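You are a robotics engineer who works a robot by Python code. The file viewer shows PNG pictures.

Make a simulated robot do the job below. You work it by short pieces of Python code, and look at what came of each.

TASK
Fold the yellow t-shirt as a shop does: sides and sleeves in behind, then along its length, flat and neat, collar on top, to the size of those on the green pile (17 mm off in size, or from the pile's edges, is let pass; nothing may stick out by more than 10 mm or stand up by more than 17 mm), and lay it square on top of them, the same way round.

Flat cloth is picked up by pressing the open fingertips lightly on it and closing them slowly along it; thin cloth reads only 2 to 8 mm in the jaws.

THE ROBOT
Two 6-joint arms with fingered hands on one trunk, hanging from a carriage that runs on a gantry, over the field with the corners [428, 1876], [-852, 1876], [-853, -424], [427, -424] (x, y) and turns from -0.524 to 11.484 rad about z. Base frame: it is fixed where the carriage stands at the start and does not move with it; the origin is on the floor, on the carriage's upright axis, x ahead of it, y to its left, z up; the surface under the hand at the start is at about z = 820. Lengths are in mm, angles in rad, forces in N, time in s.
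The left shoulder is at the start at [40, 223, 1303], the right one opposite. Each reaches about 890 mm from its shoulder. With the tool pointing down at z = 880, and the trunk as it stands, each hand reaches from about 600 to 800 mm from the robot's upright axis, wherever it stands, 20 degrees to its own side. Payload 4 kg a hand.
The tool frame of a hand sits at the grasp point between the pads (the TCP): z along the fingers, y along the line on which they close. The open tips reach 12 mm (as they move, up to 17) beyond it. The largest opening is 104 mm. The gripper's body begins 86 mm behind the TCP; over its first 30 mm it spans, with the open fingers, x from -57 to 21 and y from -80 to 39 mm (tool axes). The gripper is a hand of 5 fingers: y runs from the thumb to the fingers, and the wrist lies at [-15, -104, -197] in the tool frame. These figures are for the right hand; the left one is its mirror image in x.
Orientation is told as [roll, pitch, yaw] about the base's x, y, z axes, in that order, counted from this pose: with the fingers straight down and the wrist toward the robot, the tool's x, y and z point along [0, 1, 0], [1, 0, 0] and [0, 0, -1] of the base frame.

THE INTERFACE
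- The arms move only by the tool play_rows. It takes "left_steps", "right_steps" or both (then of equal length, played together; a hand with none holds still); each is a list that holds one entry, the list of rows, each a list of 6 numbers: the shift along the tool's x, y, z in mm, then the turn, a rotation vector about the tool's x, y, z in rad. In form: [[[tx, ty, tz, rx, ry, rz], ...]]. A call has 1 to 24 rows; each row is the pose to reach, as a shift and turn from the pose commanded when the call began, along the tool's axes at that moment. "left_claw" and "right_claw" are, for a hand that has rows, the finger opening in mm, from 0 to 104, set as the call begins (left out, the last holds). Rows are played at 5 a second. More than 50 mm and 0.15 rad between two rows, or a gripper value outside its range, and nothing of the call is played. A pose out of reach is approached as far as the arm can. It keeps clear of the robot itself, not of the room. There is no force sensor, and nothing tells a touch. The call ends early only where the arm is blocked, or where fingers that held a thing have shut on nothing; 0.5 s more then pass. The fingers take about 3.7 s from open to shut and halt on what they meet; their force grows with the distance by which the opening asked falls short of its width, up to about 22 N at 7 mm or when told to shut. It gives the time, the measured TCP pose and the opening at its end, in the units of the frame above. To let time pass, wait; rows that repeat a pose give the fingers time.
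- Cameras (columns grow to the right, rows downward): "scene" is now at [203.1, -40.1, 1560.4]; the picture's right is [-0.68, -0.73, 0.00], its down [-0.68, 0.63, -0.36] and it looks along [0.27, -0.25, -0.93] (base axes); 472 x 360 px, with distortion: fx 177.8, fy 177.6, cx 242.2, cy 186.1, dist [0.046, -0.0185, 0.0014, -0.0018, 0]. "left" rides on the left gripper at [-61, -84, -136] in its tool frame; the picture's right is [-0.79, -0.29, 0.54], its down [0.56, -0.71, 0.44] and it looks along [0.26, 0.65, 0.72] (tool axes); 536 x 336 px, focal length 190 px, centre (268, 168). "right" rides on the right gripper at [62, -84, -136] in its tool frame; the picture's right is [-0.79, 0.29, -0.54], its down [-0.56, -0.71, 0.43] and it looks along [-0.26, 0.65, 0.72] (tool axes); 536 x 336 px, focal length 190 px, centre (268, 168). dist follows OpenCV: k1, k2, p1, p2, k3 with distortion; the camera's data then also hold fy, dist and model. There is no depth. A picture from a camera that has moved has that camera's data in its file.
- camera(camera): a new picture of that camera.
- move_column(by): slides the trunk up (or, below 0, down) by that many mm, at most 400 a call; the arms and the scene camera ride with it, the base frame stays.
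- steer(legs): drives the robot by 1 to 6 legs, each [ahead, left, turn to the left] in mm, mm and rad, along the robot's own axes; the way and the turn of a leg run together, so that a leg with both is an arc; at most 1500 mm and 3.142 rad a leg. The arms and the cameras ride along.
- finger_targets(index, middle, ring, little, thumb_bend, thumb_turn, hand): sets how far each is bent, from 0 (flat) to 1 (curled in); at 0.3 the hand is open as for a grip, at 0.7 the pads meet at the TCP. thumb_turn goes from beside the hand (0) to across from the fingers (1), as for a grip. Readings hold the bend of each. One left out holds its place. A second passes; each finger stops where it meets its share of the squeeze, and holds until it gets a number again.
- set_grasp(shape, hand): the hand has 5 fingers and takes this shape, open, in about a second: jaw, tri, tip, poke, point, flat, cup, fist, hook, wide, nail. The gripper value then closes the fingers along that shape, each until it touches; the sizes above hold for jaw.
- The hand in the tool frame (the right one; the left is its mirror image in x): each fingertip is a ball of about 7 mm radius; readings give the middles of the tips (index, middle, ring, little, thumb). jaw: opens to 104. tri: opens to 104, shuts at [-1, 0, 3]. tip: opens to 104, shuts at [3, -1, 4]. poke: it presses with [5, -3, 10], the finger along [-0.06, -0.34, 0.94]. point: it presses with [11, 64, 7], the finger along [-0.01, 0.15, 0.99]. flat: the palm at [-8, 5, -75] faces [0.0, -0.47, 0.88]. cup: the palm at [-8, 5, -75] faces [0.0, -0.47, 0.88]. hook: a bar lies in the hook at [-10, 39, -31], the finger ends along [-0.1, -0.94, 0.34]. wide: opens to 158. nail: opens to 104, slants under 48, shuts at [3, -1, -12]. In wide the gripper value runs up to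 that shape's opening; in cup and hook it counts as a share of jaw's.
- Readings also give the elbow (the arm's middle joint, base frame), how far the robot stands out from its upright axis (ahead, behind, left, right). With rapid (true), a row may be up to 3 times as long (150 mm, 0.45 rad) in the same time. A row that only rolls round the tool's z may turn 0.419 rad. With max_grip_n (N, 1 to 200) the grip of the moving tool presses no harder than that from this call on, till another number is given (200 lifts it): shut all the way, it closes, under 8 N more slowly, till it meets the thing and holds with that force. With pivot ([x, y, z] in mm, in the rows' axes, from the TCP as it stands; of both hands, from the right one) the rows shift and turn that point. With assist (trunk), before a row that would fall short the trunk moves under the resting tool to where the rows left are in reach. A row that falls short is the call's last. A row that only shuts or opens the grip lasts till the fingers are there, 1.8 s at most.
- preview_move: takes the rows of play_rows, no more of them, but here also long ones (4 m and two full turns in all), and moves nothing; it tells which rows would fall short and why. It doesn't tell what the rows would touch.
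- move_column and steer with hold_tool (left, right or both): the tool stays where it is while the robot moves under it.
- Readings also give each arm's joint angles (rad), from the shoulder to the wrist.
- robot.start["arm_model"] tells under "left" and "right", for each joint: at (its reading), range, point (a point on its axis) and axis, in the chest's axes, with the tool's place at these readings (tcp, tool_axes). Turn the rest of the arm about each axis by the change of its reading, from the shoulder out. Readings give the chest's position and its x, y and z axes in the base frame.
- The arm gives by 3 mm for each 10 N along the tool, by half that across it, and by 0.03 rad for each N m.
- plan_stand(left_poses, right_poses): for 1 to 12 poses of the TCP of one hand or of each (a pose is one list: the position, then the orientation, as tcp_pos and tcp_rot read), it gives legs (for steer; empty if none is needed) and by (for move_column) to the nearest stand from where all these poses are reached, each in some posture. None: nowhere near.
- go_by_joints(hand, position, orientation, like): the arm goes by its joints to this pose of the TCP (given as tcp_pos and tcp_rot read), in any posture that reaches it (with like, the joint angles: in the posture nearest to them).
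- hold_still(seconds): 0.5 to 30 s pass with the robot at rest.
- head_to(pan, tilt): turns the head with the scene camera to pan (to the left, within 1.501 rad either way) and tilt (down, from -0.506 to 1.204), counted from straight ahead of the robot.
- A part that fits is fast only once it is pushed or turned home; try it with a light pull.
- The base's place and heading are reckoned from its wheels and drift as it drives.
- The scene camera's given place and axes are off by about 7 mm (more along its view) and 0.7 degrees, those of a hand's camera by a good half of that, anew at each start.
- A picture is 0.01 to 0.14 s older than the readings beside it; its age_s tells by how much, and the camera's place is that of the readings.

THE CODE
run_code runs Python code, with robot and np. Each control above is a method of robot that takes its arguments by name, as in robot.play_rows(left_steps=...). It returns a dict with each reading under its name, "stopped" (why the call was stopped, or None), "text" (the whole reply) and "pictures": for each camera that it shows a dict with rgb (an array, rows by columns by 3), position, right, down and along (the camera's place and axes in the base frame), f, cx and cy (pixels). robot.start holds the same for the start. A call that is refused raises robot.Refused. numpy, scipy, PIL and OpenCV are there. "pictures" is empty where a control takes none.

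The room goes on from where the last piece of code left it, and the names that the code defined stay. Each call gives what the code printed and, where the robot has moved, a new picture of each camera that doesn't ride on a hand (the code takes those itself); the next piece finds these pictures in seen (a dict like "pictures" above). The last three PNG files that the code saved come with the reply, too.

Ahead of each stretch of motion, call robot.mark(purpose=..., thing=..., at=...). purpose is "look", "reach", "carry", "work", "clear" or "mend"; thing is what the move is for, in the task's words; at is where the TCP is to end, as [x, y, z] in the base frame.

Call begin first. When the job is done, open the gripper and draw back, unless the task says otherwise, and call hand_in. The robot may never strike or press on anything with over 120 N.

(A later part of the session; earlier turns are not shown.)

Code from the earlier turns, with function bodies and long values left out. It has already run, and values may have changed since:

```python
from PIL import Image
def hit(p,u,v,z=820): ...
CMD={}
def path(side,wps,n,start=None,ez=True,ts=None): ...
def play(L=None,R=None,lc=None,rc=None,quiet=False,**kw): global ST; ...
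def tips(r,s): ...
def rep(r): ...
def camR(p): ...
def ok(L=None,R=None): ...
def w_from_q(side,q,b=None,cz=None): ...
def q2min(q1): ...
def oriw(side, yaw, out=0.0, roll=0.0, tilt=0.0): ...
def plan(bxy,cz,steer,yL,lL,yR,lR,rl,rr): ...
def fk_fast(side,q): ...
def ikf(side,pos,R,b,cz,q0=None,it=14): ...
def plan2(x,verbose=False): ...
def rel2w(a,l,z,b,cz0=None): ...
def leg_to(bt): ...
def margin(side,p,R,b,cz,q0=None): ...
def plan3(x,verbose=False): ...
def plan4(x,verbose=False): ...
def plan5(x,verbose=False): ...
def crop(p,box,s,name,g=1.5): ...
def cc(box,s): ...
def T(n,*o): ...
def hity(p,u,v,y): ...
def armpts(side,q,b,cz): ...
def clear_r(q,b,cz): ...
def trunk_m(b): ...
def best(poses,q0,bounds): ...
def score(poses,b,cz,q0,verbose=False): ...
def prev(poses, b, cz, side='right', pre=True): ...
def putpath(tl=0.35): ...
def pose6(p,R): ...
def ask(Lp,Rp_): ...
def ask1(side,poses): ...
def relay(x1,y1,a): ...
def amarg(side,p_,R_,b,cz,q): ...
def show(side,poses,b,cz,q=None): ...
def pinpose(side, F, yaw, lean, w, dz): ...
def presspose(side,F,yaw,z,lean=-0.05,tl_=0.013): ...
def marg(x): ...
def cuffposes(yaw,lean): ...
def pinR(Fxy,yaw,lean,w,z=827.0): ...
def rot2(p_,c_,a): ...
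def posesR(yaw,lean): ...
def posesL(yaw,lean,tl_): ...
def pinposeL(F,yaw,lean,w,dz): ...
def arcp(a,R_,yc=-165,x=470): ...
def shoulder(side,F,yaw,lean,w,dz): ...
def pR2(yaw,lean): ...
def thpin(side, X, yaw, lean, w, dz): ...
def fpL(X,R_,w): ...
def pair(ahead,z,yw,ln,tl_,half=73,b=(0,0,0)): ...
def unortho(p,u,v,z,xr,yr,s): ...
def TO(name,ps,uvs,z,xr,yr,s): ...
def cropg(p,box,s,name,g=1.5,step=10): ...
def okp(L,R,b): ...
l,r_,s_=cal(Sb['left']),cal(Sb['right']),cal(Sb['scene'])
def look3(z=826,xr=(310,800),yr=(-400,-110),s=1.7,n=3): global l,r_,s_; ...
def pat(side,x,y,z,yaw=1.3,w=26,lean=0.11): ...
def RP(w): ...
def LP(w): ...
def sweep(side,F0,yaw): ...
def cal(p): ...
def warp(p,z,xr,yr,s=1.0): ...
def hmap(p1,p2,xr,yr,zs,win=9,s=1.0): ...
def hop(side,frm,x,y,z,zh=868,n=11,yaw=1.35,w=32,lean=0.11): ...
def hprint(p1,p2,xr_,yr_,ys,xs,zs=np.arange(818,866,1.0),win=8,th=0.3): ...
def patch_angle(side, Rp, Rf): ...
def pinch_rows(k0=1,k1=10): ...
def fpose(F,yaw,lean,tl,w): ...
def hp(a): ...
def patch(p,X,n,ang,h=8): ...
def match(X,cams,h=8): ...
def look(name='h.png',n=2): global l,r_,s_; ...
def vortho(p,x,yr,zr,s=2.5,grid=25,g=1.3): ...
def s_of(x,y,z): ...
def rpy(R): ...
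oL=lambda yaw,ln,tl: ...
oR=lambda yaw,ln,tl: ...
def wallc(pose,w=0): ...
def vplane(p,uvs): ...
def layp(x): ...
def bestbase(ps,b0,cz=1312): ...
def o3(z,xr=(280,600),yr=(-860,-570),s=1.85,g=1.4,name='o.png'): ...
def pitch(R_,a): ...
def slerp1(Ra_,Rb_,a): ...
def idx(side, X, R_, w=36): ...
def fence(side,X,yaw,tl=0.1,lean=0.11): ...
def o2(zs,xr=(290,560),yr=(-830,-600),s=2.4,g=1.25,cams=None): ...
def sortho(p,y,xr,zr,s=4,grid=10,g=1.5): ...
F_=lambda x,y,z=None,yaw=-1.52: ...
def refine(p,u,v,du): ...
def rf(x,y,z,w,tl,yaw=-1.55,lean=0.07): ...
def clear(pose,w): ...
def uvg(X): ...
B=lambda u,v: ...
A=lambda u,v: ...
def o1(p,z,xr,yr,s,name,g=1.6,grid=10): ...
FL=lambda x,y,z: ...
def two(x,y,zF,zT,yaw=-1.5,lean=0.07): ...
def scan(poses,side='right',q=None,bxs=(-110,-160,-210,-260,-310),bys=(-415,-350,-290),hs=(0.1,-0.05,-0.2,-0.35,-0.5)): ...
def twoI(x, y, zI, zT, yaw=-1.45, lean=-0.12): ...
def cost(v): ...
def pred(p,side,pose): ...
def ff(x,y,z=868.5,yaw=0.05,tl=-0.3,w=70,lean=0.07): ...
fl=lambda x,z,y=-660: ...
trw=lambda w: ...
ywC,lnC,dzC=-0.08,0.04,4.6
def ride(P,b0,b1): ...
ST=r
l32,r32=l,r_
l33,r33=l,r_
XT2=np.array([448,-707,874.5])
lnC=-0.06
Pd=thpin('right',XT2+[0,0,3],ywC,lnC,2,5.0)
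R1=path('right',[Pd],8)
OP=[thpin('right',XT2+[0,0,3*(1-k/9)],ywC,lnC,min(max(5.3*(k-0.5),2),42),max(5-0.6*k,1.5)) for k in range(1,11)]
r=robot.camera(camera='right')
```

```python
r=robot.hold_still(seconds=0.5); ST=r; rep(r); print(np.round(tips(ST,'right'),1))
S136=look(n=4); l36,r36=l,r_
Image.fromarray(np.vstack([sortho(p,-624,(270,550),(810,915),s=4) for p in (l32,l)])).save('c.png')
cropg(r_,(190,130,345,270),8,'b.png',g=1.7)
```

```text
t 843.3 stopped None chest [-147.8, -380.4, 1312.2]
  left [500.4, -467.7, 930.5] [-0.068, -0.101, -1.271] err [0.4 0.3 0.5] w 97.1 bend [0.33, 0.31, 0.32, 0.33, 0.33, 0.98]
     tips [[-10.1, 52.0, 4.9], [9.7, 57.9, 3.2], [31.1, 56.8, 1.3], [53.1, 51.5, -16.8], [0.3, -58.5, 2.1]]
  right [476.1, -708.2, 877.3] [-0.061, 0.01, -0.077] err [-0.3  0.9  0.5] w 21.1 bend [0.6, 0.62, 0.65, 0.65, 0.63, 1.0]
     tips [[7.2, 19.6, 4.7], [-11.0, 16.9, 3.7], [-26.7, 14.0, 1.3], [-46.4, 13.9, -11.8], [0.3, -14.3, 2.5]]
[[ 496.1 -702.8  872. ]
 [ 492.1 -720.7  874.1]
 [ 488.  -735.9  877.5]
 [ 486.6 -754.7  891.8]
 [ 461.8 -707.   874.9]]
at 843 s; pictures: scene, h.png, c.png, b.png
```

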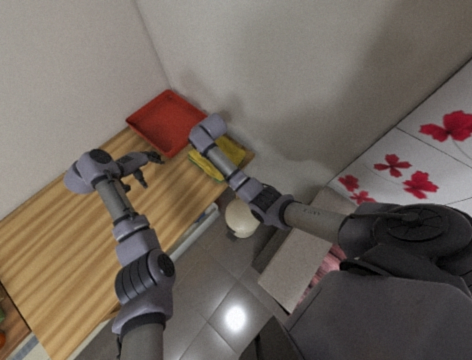

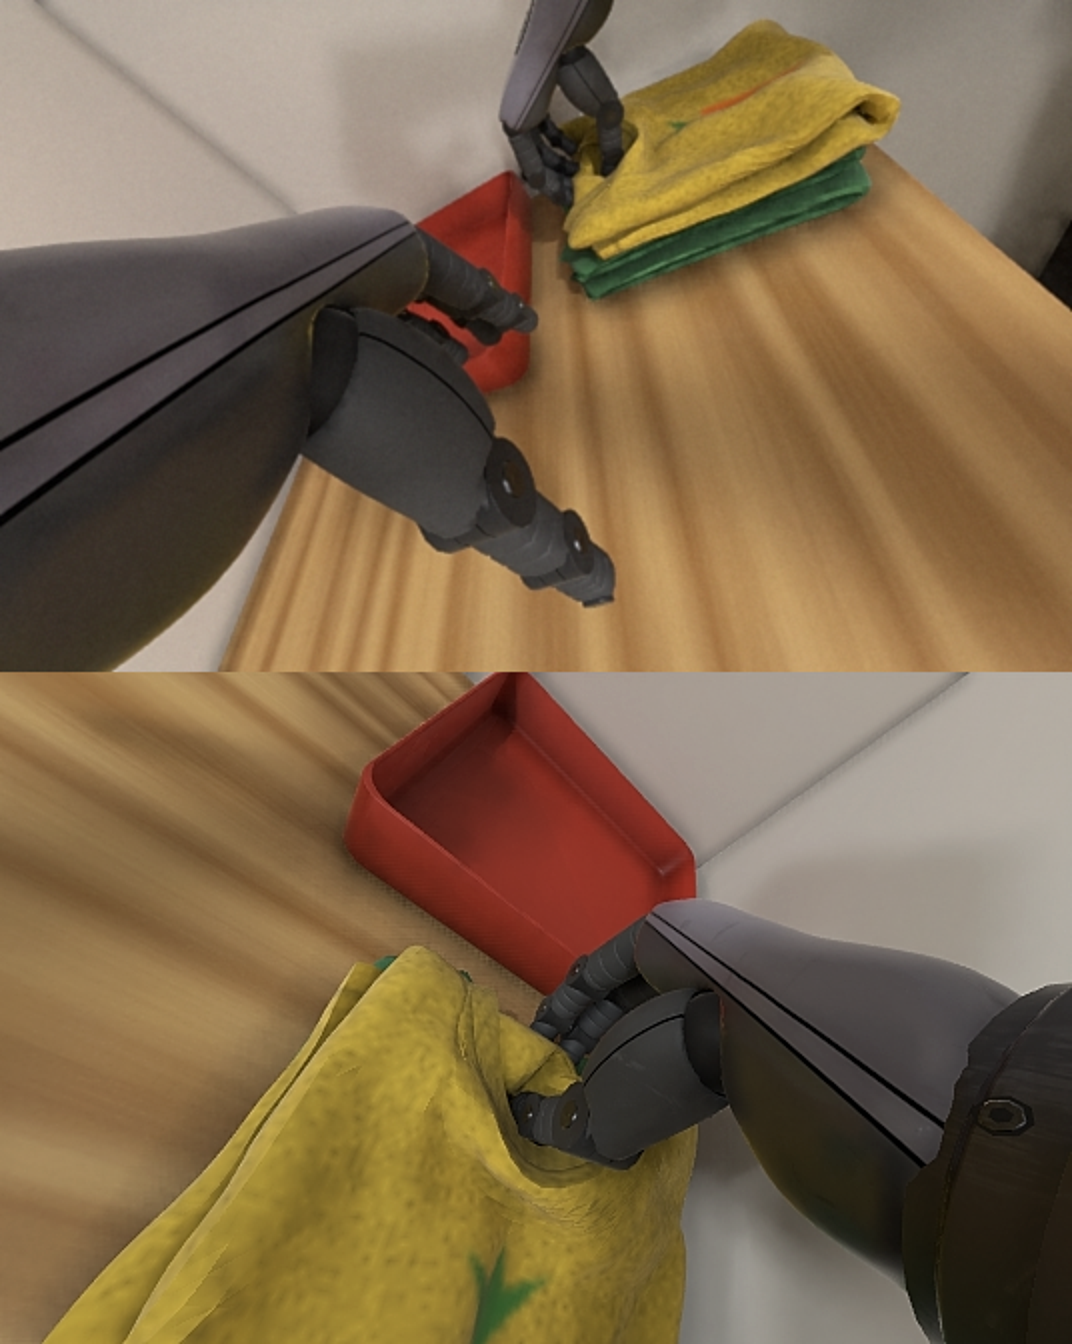

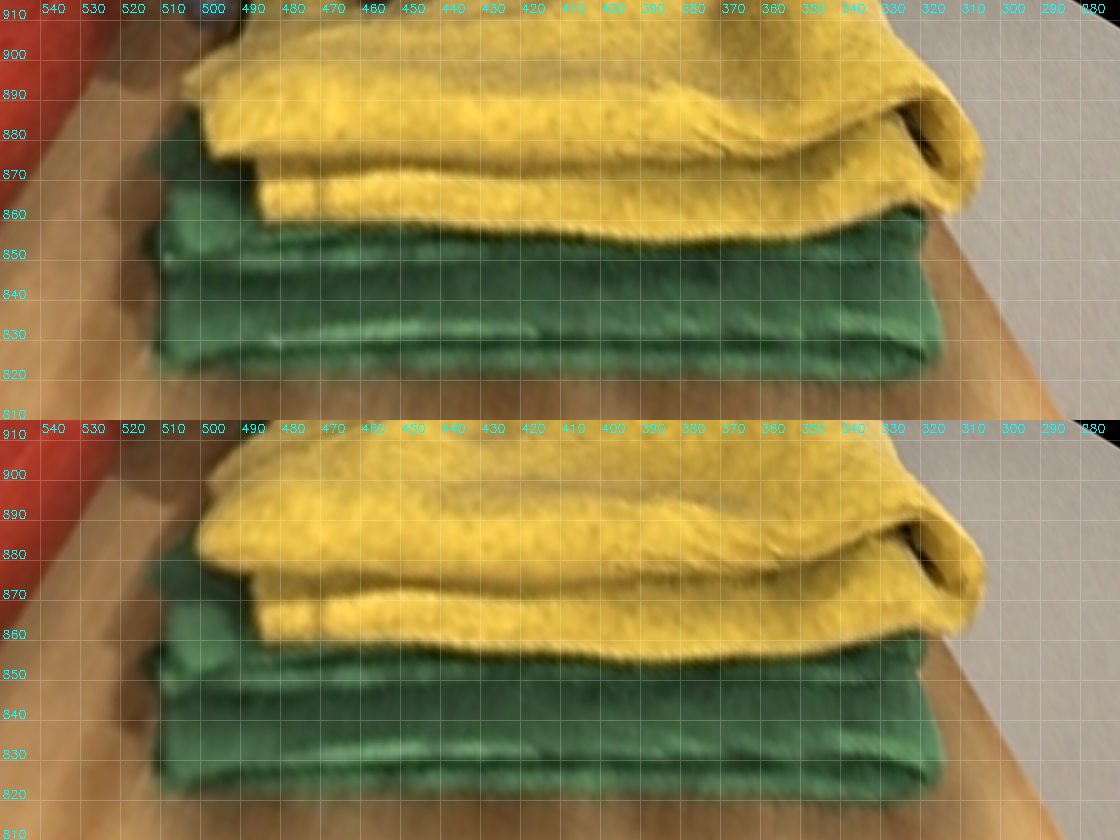

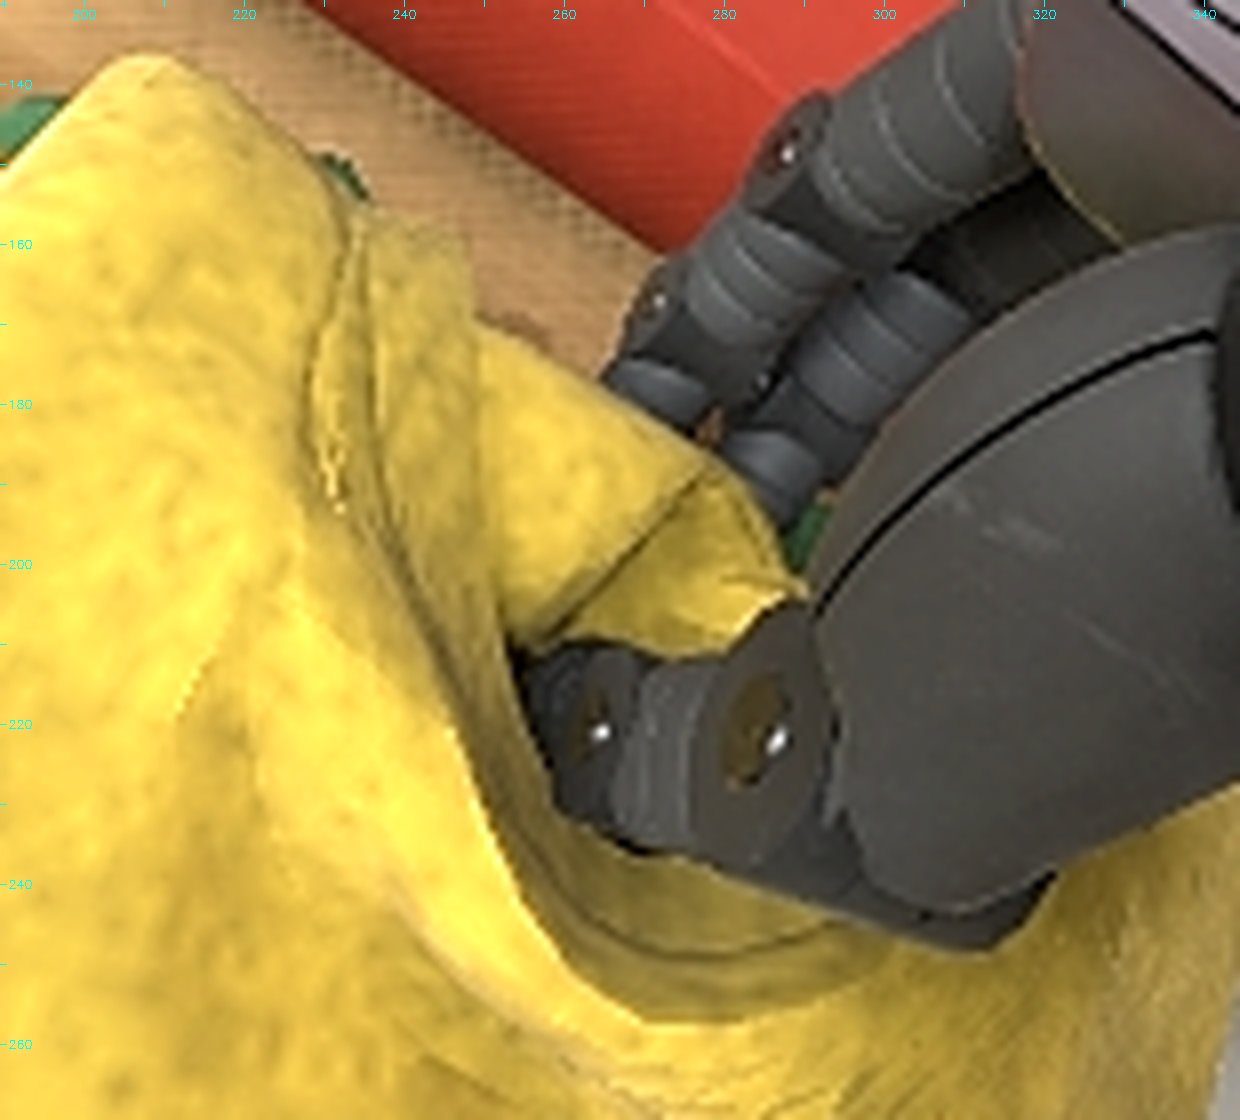

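```python
Pc=CMD['right']
R1=path('right',[(Pc[0]+[4,0,14],Pc[1]),(Pc[0]+[2,0,50],Pc[1])],11,ts=[0,0.5,1])
ok(None,R1)
robot.mark(purpose='mend',thing="yellow t-shirt's collar",at=[float(v) for v in np.round(R1[-1][0])])
play(None,R1,rc=52); print(np.round(tips(ST,'right'),1))
S137=look(n=4); l37,r37=l,r_
cropg(l,(250,10,460,160),6,'a.png',g=1.4)
o1(r_,875,(380,540),(-820,-600),5,'b.png',g=1.7);
```

```text
t 846.6 stopped None chest [-148.0, -380.3, 1312.2]
  left [500.1, -467.7, 930.3] [-0.068, -0.101, -1.271] err [0.1 0.3 0.3] w 97.1 bend [0.33, 0.31, 0.32, 0.33, 0.33, 0.98]
     tips [[-10.1, 52.0, 4.9], [9.7, 57.9, 3.2], [31.1, 56.8, 1.3], [53.1, 51.5, -16.8], [0.3, -58.5, 2.1]]
  right [477.8, -708.2, 927.0] [-0.061, 0.01, -0.077] err [-0.6  0.9  0.2] w 51.1 bend [0.5, 0.5, 0.5, 0.5, 0.52, 1.0]
     tips [[7.7, 33.3, 3.9], [-9.8, 32.6, 4.4], [-28.1, 34.0, 1.3], [-50.4, 33.8, -12.0], [-0.5, -33.8, 3.1]]
[[ 511.5 -703.3  922.3]
 [ 509.5 -720.7  922.9]
 [ 509.5 -738.9  927.1]
 [ 507.8 -760.2  941.7]
 [ 444.  -706.3  924.3]]
at 847 s; pictures: scene, a.png, _t.png, b.png
```

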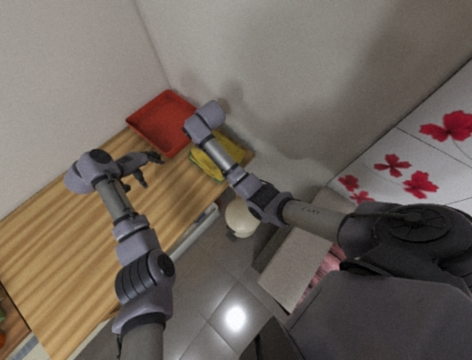

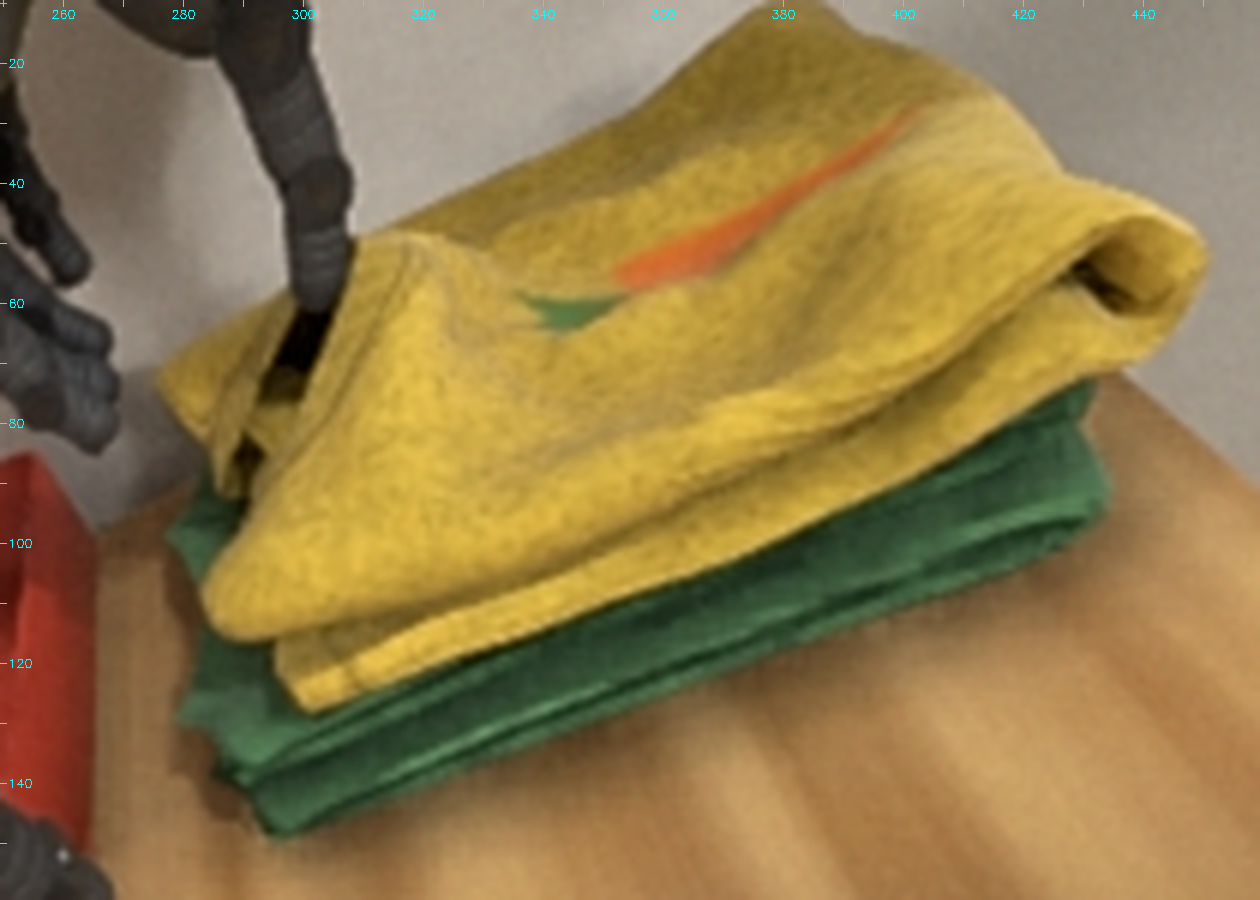

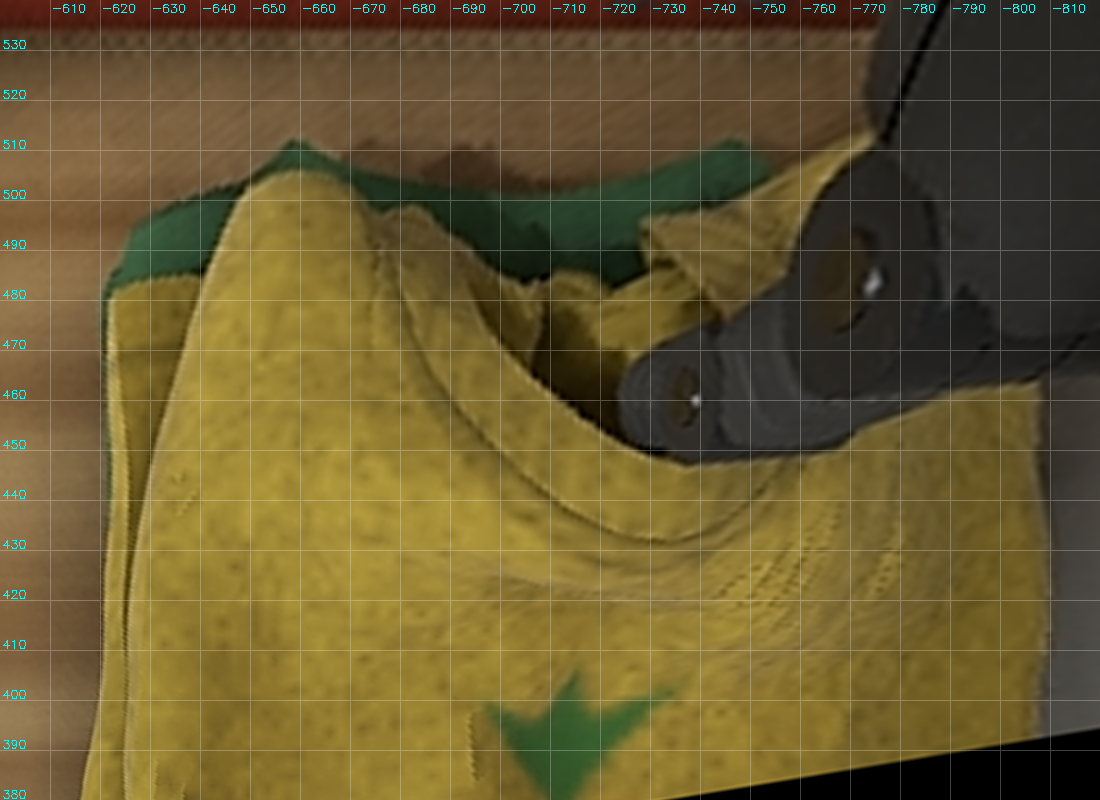

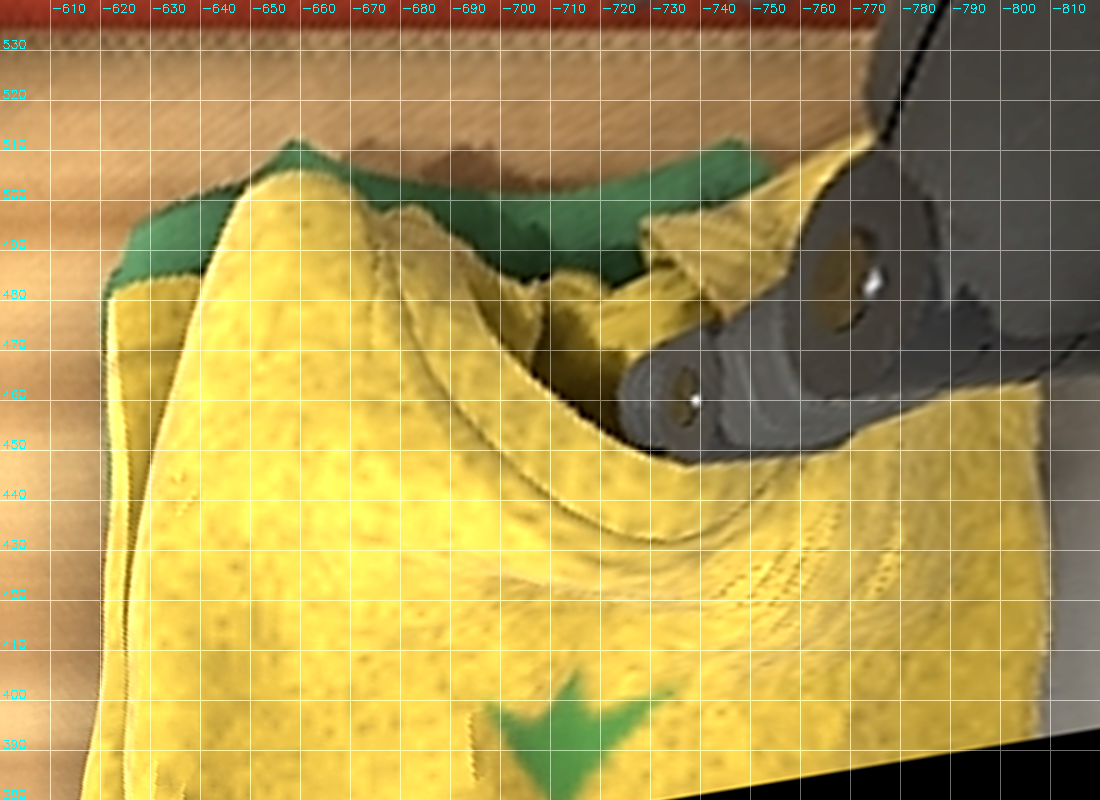

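```python
Pc=CMD['right']
R1=path('right',[(Pc[0]+[24,0,2],Pc[1]),(Pc[0]+[28,4,25],Pc[1])],9)
ok(None,R1); play(None,R1)
S138=look(n=4); l38,r38=l,r_
cropg(l,(250,10,460,160),6,'a.png',g=1.4)
o1(r_,875,(380,540),(-820,-600),5,'b.png',g=1.7);
```

```text
t 848.8 stopped None chest [-148.0, -380.3, 1312.2]
  left [500.1, -467.6, 930.3] [-0.068, -0.101, -1.271] err [0.1 0.4 0.3] w 97.1 bend [0.33, 0.31, 0.32, 0.33, 0.33, 0.98]
     tips [[-10.1, 52.0, 4.9], [9.7, 57.9, 3.2], [31.1, 56.8, 1.3], [53.1, 51.5, -16.8], [0.3, -58.5, 2.1]]
  right [505.7, -704.4, 951.6] [-0.061, 0.01, -0.077] err [-0.7  0.7 -0.2] w 51.1 bend [0.5, 0.5, 0.5, 0.5, 0.52, 1.0]
     tips [[7.7, 33.3, 3.9], [-9.8, 32.6, 4.4], [-28.1, 34.0, 1.3], [-50.4, 33.8, -12.0], [-0.5, -33.8, 3.1]]
at 849 s; pictures: scene, a.png, _t.png, b.png
```

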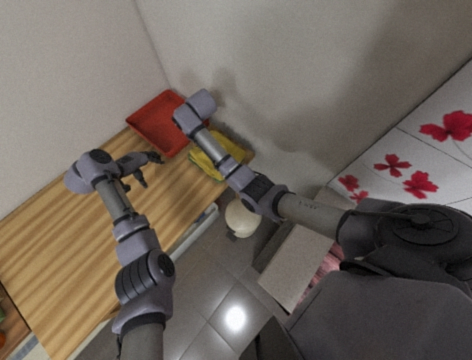

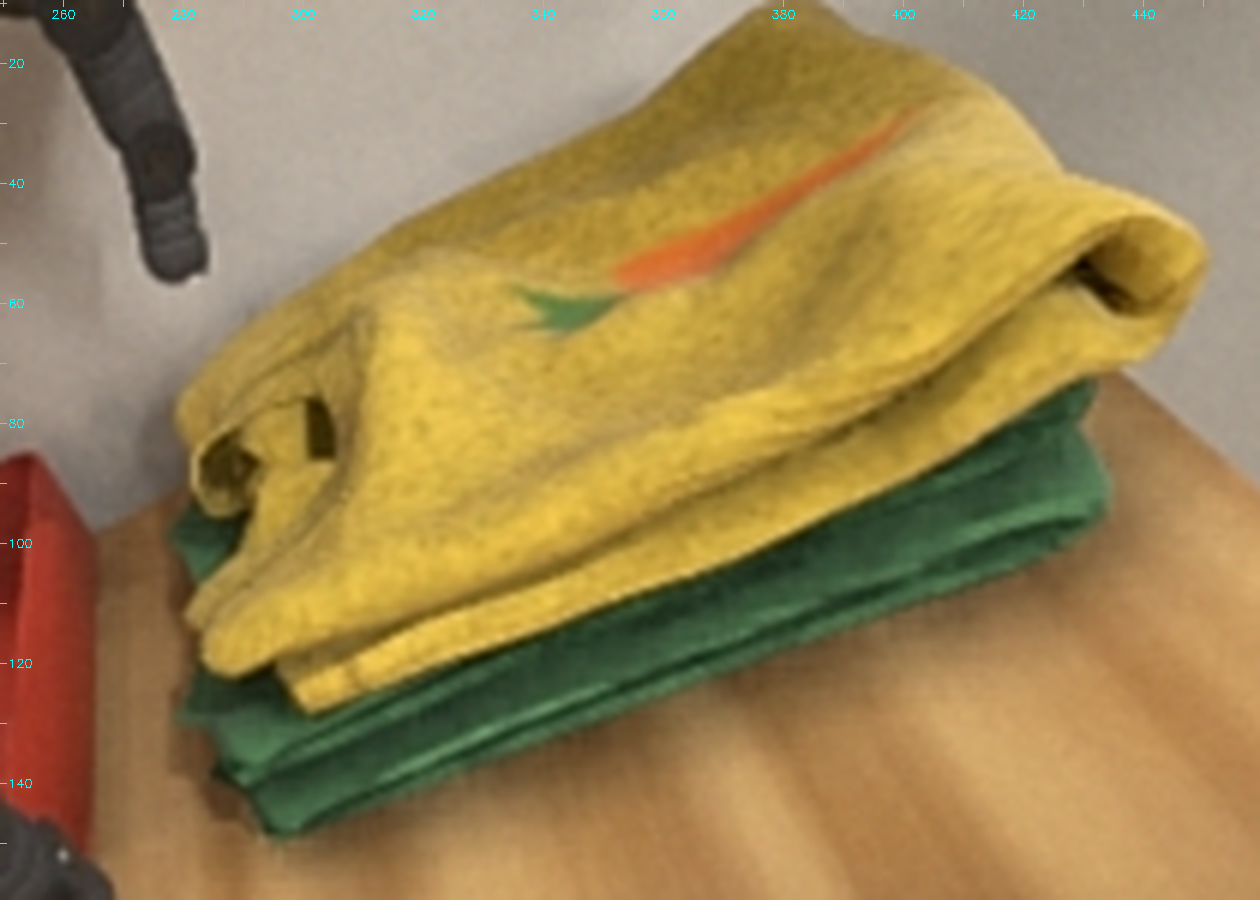

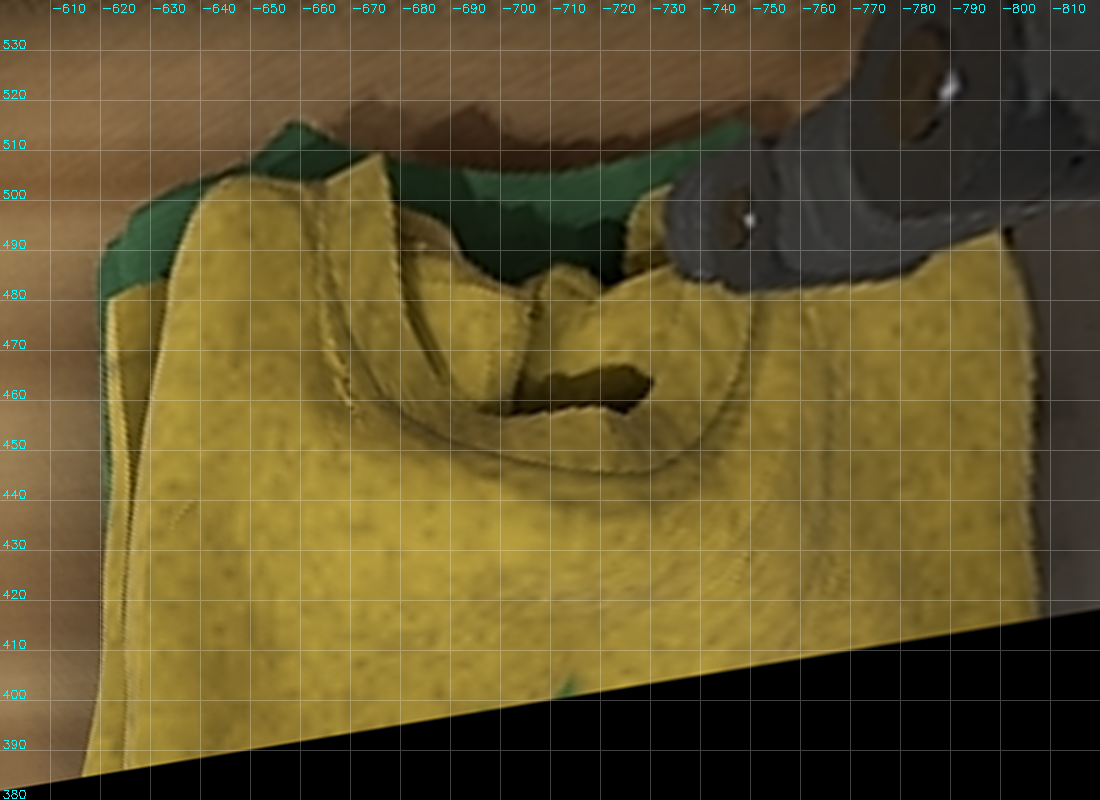

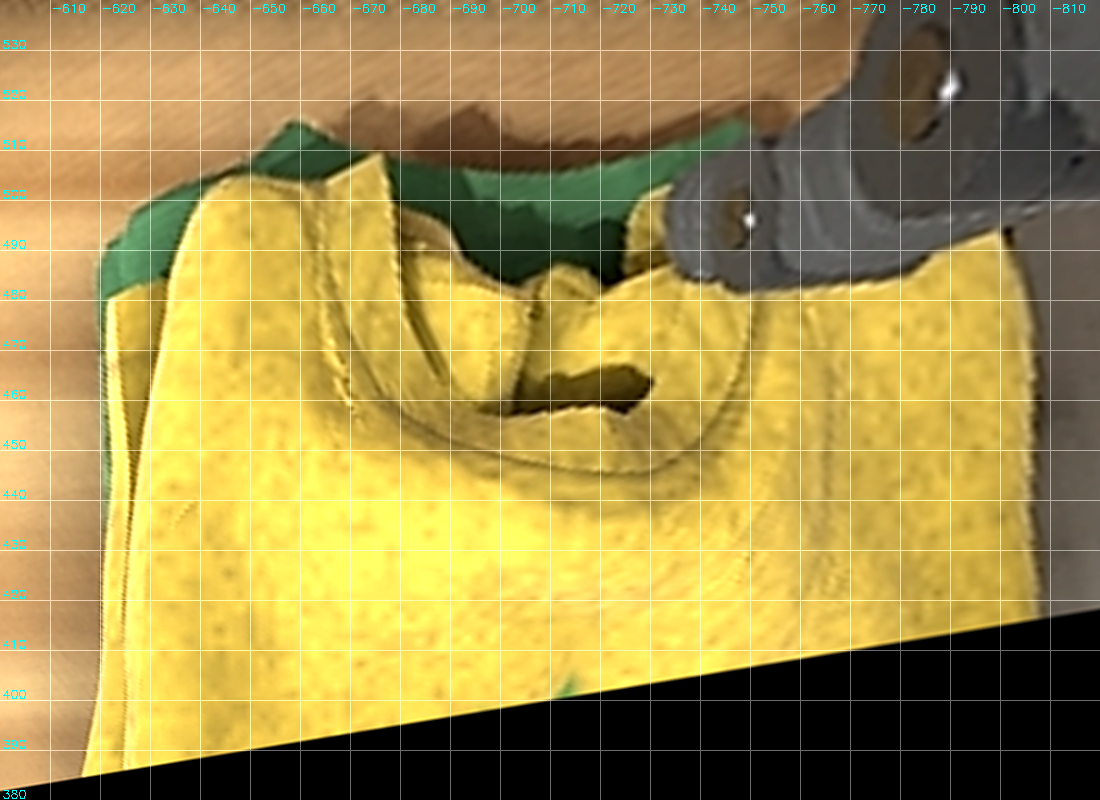

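```python
def thpin2(X,yaw,lean,w,dz,clip=0.36):
    d=w+14; tl_=-float(np.clip(np.arcsin(np.clip((dz-1.0)/d,-1,1)),-clip,clip))
    R_=oriw('right',yaw,lean,0,tl_)
    return (np.asarray(X,float)-R_@np.array([0,-max(w/2+7.5,8.5),2.9]),R_)
XT3=np.array([444,-700,876.0]); lnC=-0.02
P1=thpin2(XT3,ywC,lnC,51,8.0)
R1=path('right',[(P1[0]+[4,0,32],P1[1]),P1],12,ts=[0,0.55,1]); ok(None,R1)
robot.mark(purpose='reach',thing="yellow t-shirt's hem and collar",at=[float(v) for v in np.round(P1[0])])
play(None,R1); print(np.round(tips(ST,'right'),1))
S139=look(n=3); l39,r39=l,r_
cropg(l,(250,30,400,160),8,'a.png',g=1.4)
o1(r_,866,(400,540),(-780,-600),6,'b.png',g=1.9);
```

```text
t 851.6 stopped None chest [-147.9, -380.3, 1312.3]
  left [500.3, -467.7, 930.4] [-0.068, -0.101, -1.271] err [0.3 0.3 0.4] w 97.1 bend [0.33, 0.31, 0.32, 0.33, 0.33, 0.98]
     tips [[-10.1, 52.0, 4.9], [9.7, 57.9, 3.2], [31.1, 56.8, 1.3], [53.1, 51.5, -16.8], [0.3, -58.5, 2.1]]
  right [477.2, -701.9, 876.3] [-0.021, 0.108, -0.082] err [0.2 0.7 1. ] w 51.9 bend [0.51, 0.5, 0.5, 0.5, 0.51, 1.0]
     tips [[8.2, 30.8, 4.2], [-9.8, 32.6, 4.4], [-28.1, 34.0, 1.3], [-50.4, 33.8, -12.0], [0.1, -34.8, 3.0]]
[[ 507.9 -696.3  868.6]
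 [ 508.2 -714.4  868.6]
 [ 508.5 -732.7  871.9]
 [ 508.  -754.7  885.6]
 [ 442.4 -699.   877.1]]
at 852 s; pictures: scene, a.png, _t.png, b.png
```

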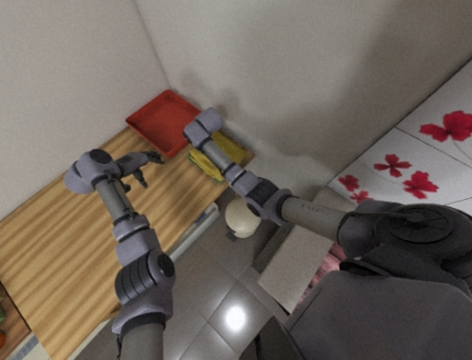

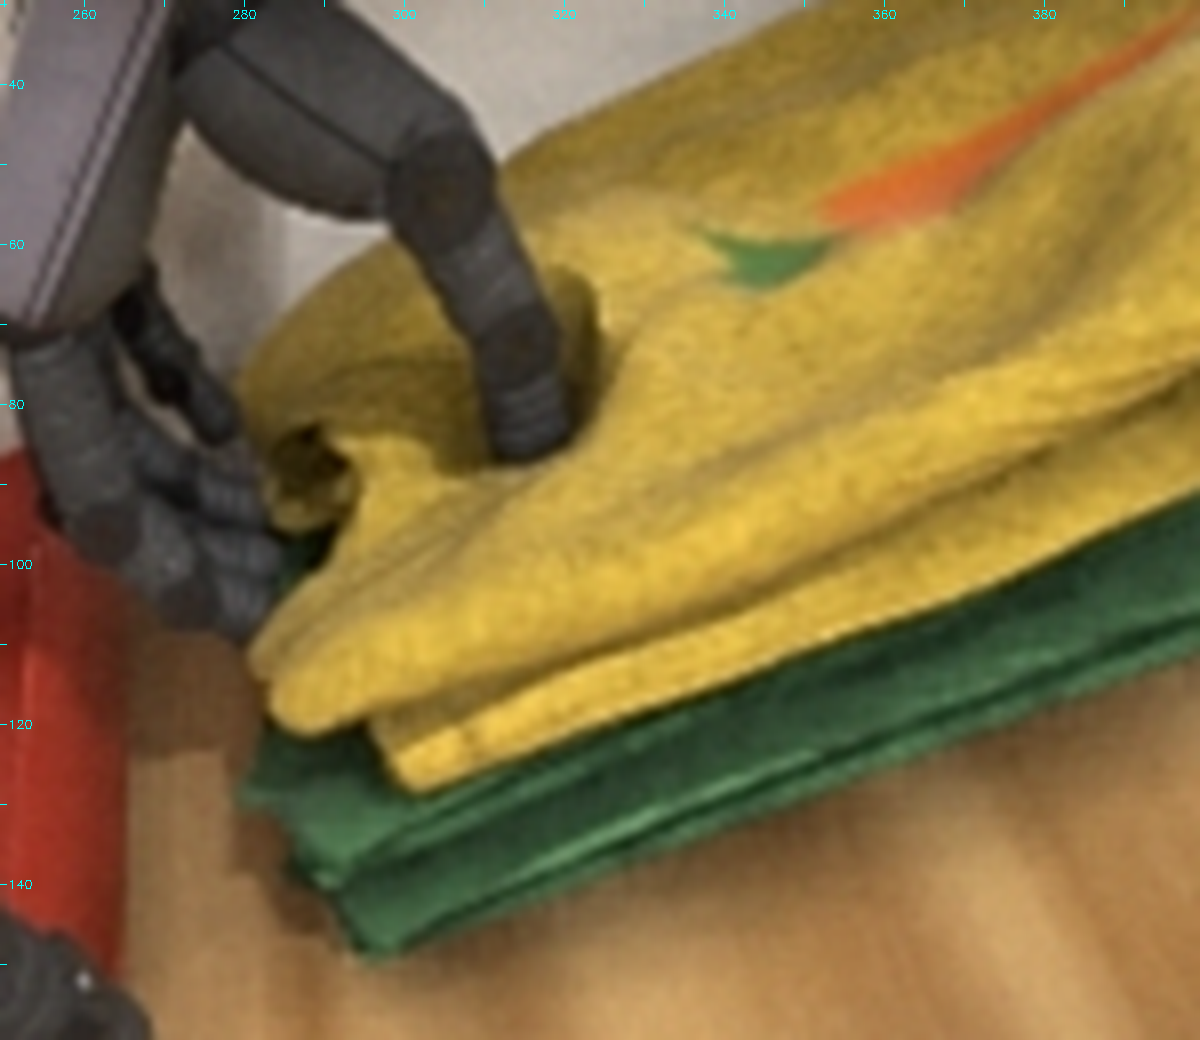

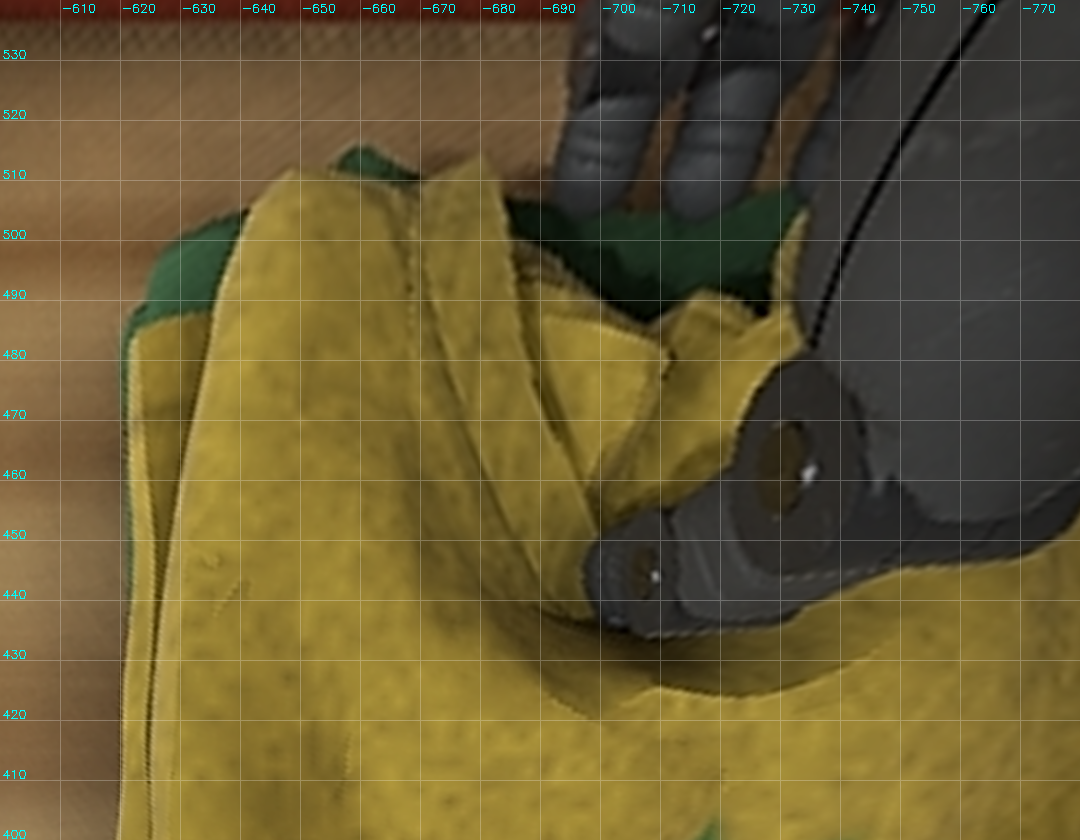

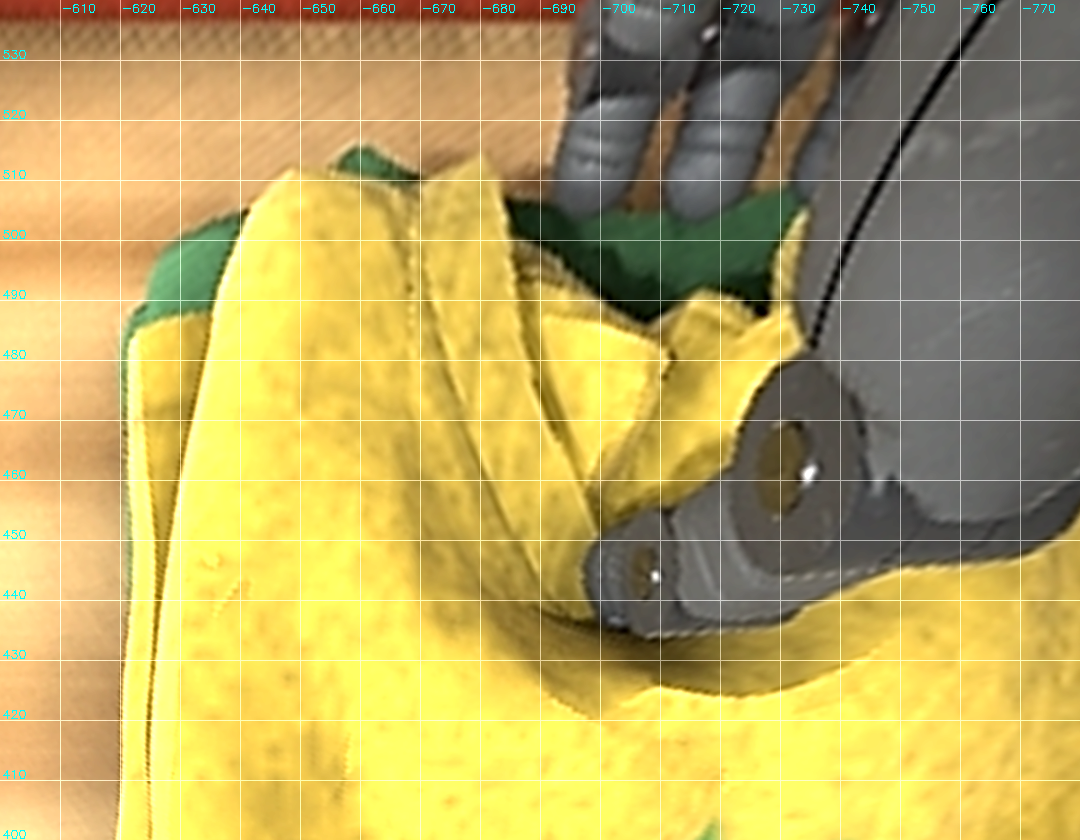

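```python
XT3=np.array([444,-700,875.2]); dzC=9.6
Rpre=path('right',[thpin2(XT3,ywC,lnC,51,dzC)],2)
CL=[thpin2(XT3,ywC,lnC,max(51-5.3*k,9),dzC) for k in range(1,12)]
ok(None,Rpre+CL)
robot.mark(purpose='work',thing="yellow t-shirt's hem and collar: pinch",at=[float(v) for v in np.round(CL[-1][0])])
play(None,Rpre,quiet=True); print(np.round(tips(ST,'right'),1))
play(None,CL,rc=0)
print(np.round(tips(ST,'right'),1))
S140=look(n=3); l40,r40=l,r_
cropg(l,(250,10,460,160),6,'a.png',g=1.4)
cropg(r_,(190,130,345,270),8,'b.png',g=1.7)
```

```text
[[ 510.6 -696.3  865.9]
 [ 508.5 -714.5  867.2]
 [ 508.8 -732.8  870.5]
 [ 508.4 -754.9  884.1]
 [ 443.5 -699.6  875.4]]
t 855.2 stopped None chest [-147.7, -380.4, 1312.2]
  left [500.6, -467.8, 930.6] [-0.068, -0.101, -1.271] err [0.6 0.2 0.6] w 97.1 bend [0.33, 0.31, 0.32, 0.33, 0.33, 0.98]
     tips [[-10.1, 52.0, 4.9], [9.7, 57.9, 3.2], [31.1, 56.8, 1.3], [53.1, 51.5, -16.8], [0.3, -58.5, 2.1]]
  right [457.0, -700.2, 875.5] [-0.021, 0.356, -0.078] err [0.8 0.7 1.8] w 0.0 bend [0.67, 0.7, 0.72, 0.72, 0.7, 1.0]
     tips [[6.2, 7.4, 5.2], [-9.9, 4.5, 5.3], [-26.2, 0.0, 0.5], [-42.3, 0.4, -11.9], [-0.7, -12.3, 3.6]]
[[ 462.5 -694.5  867.9]
 [ 458.7 -710.4  869.2]
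 [ 455.  -726.3  875.5]
 [ 458.5 -742.5  887.3]
 [ 444.2 -700.   876.4]]
at 856 s; pictures: scene, h.png, a.png, b.png
```

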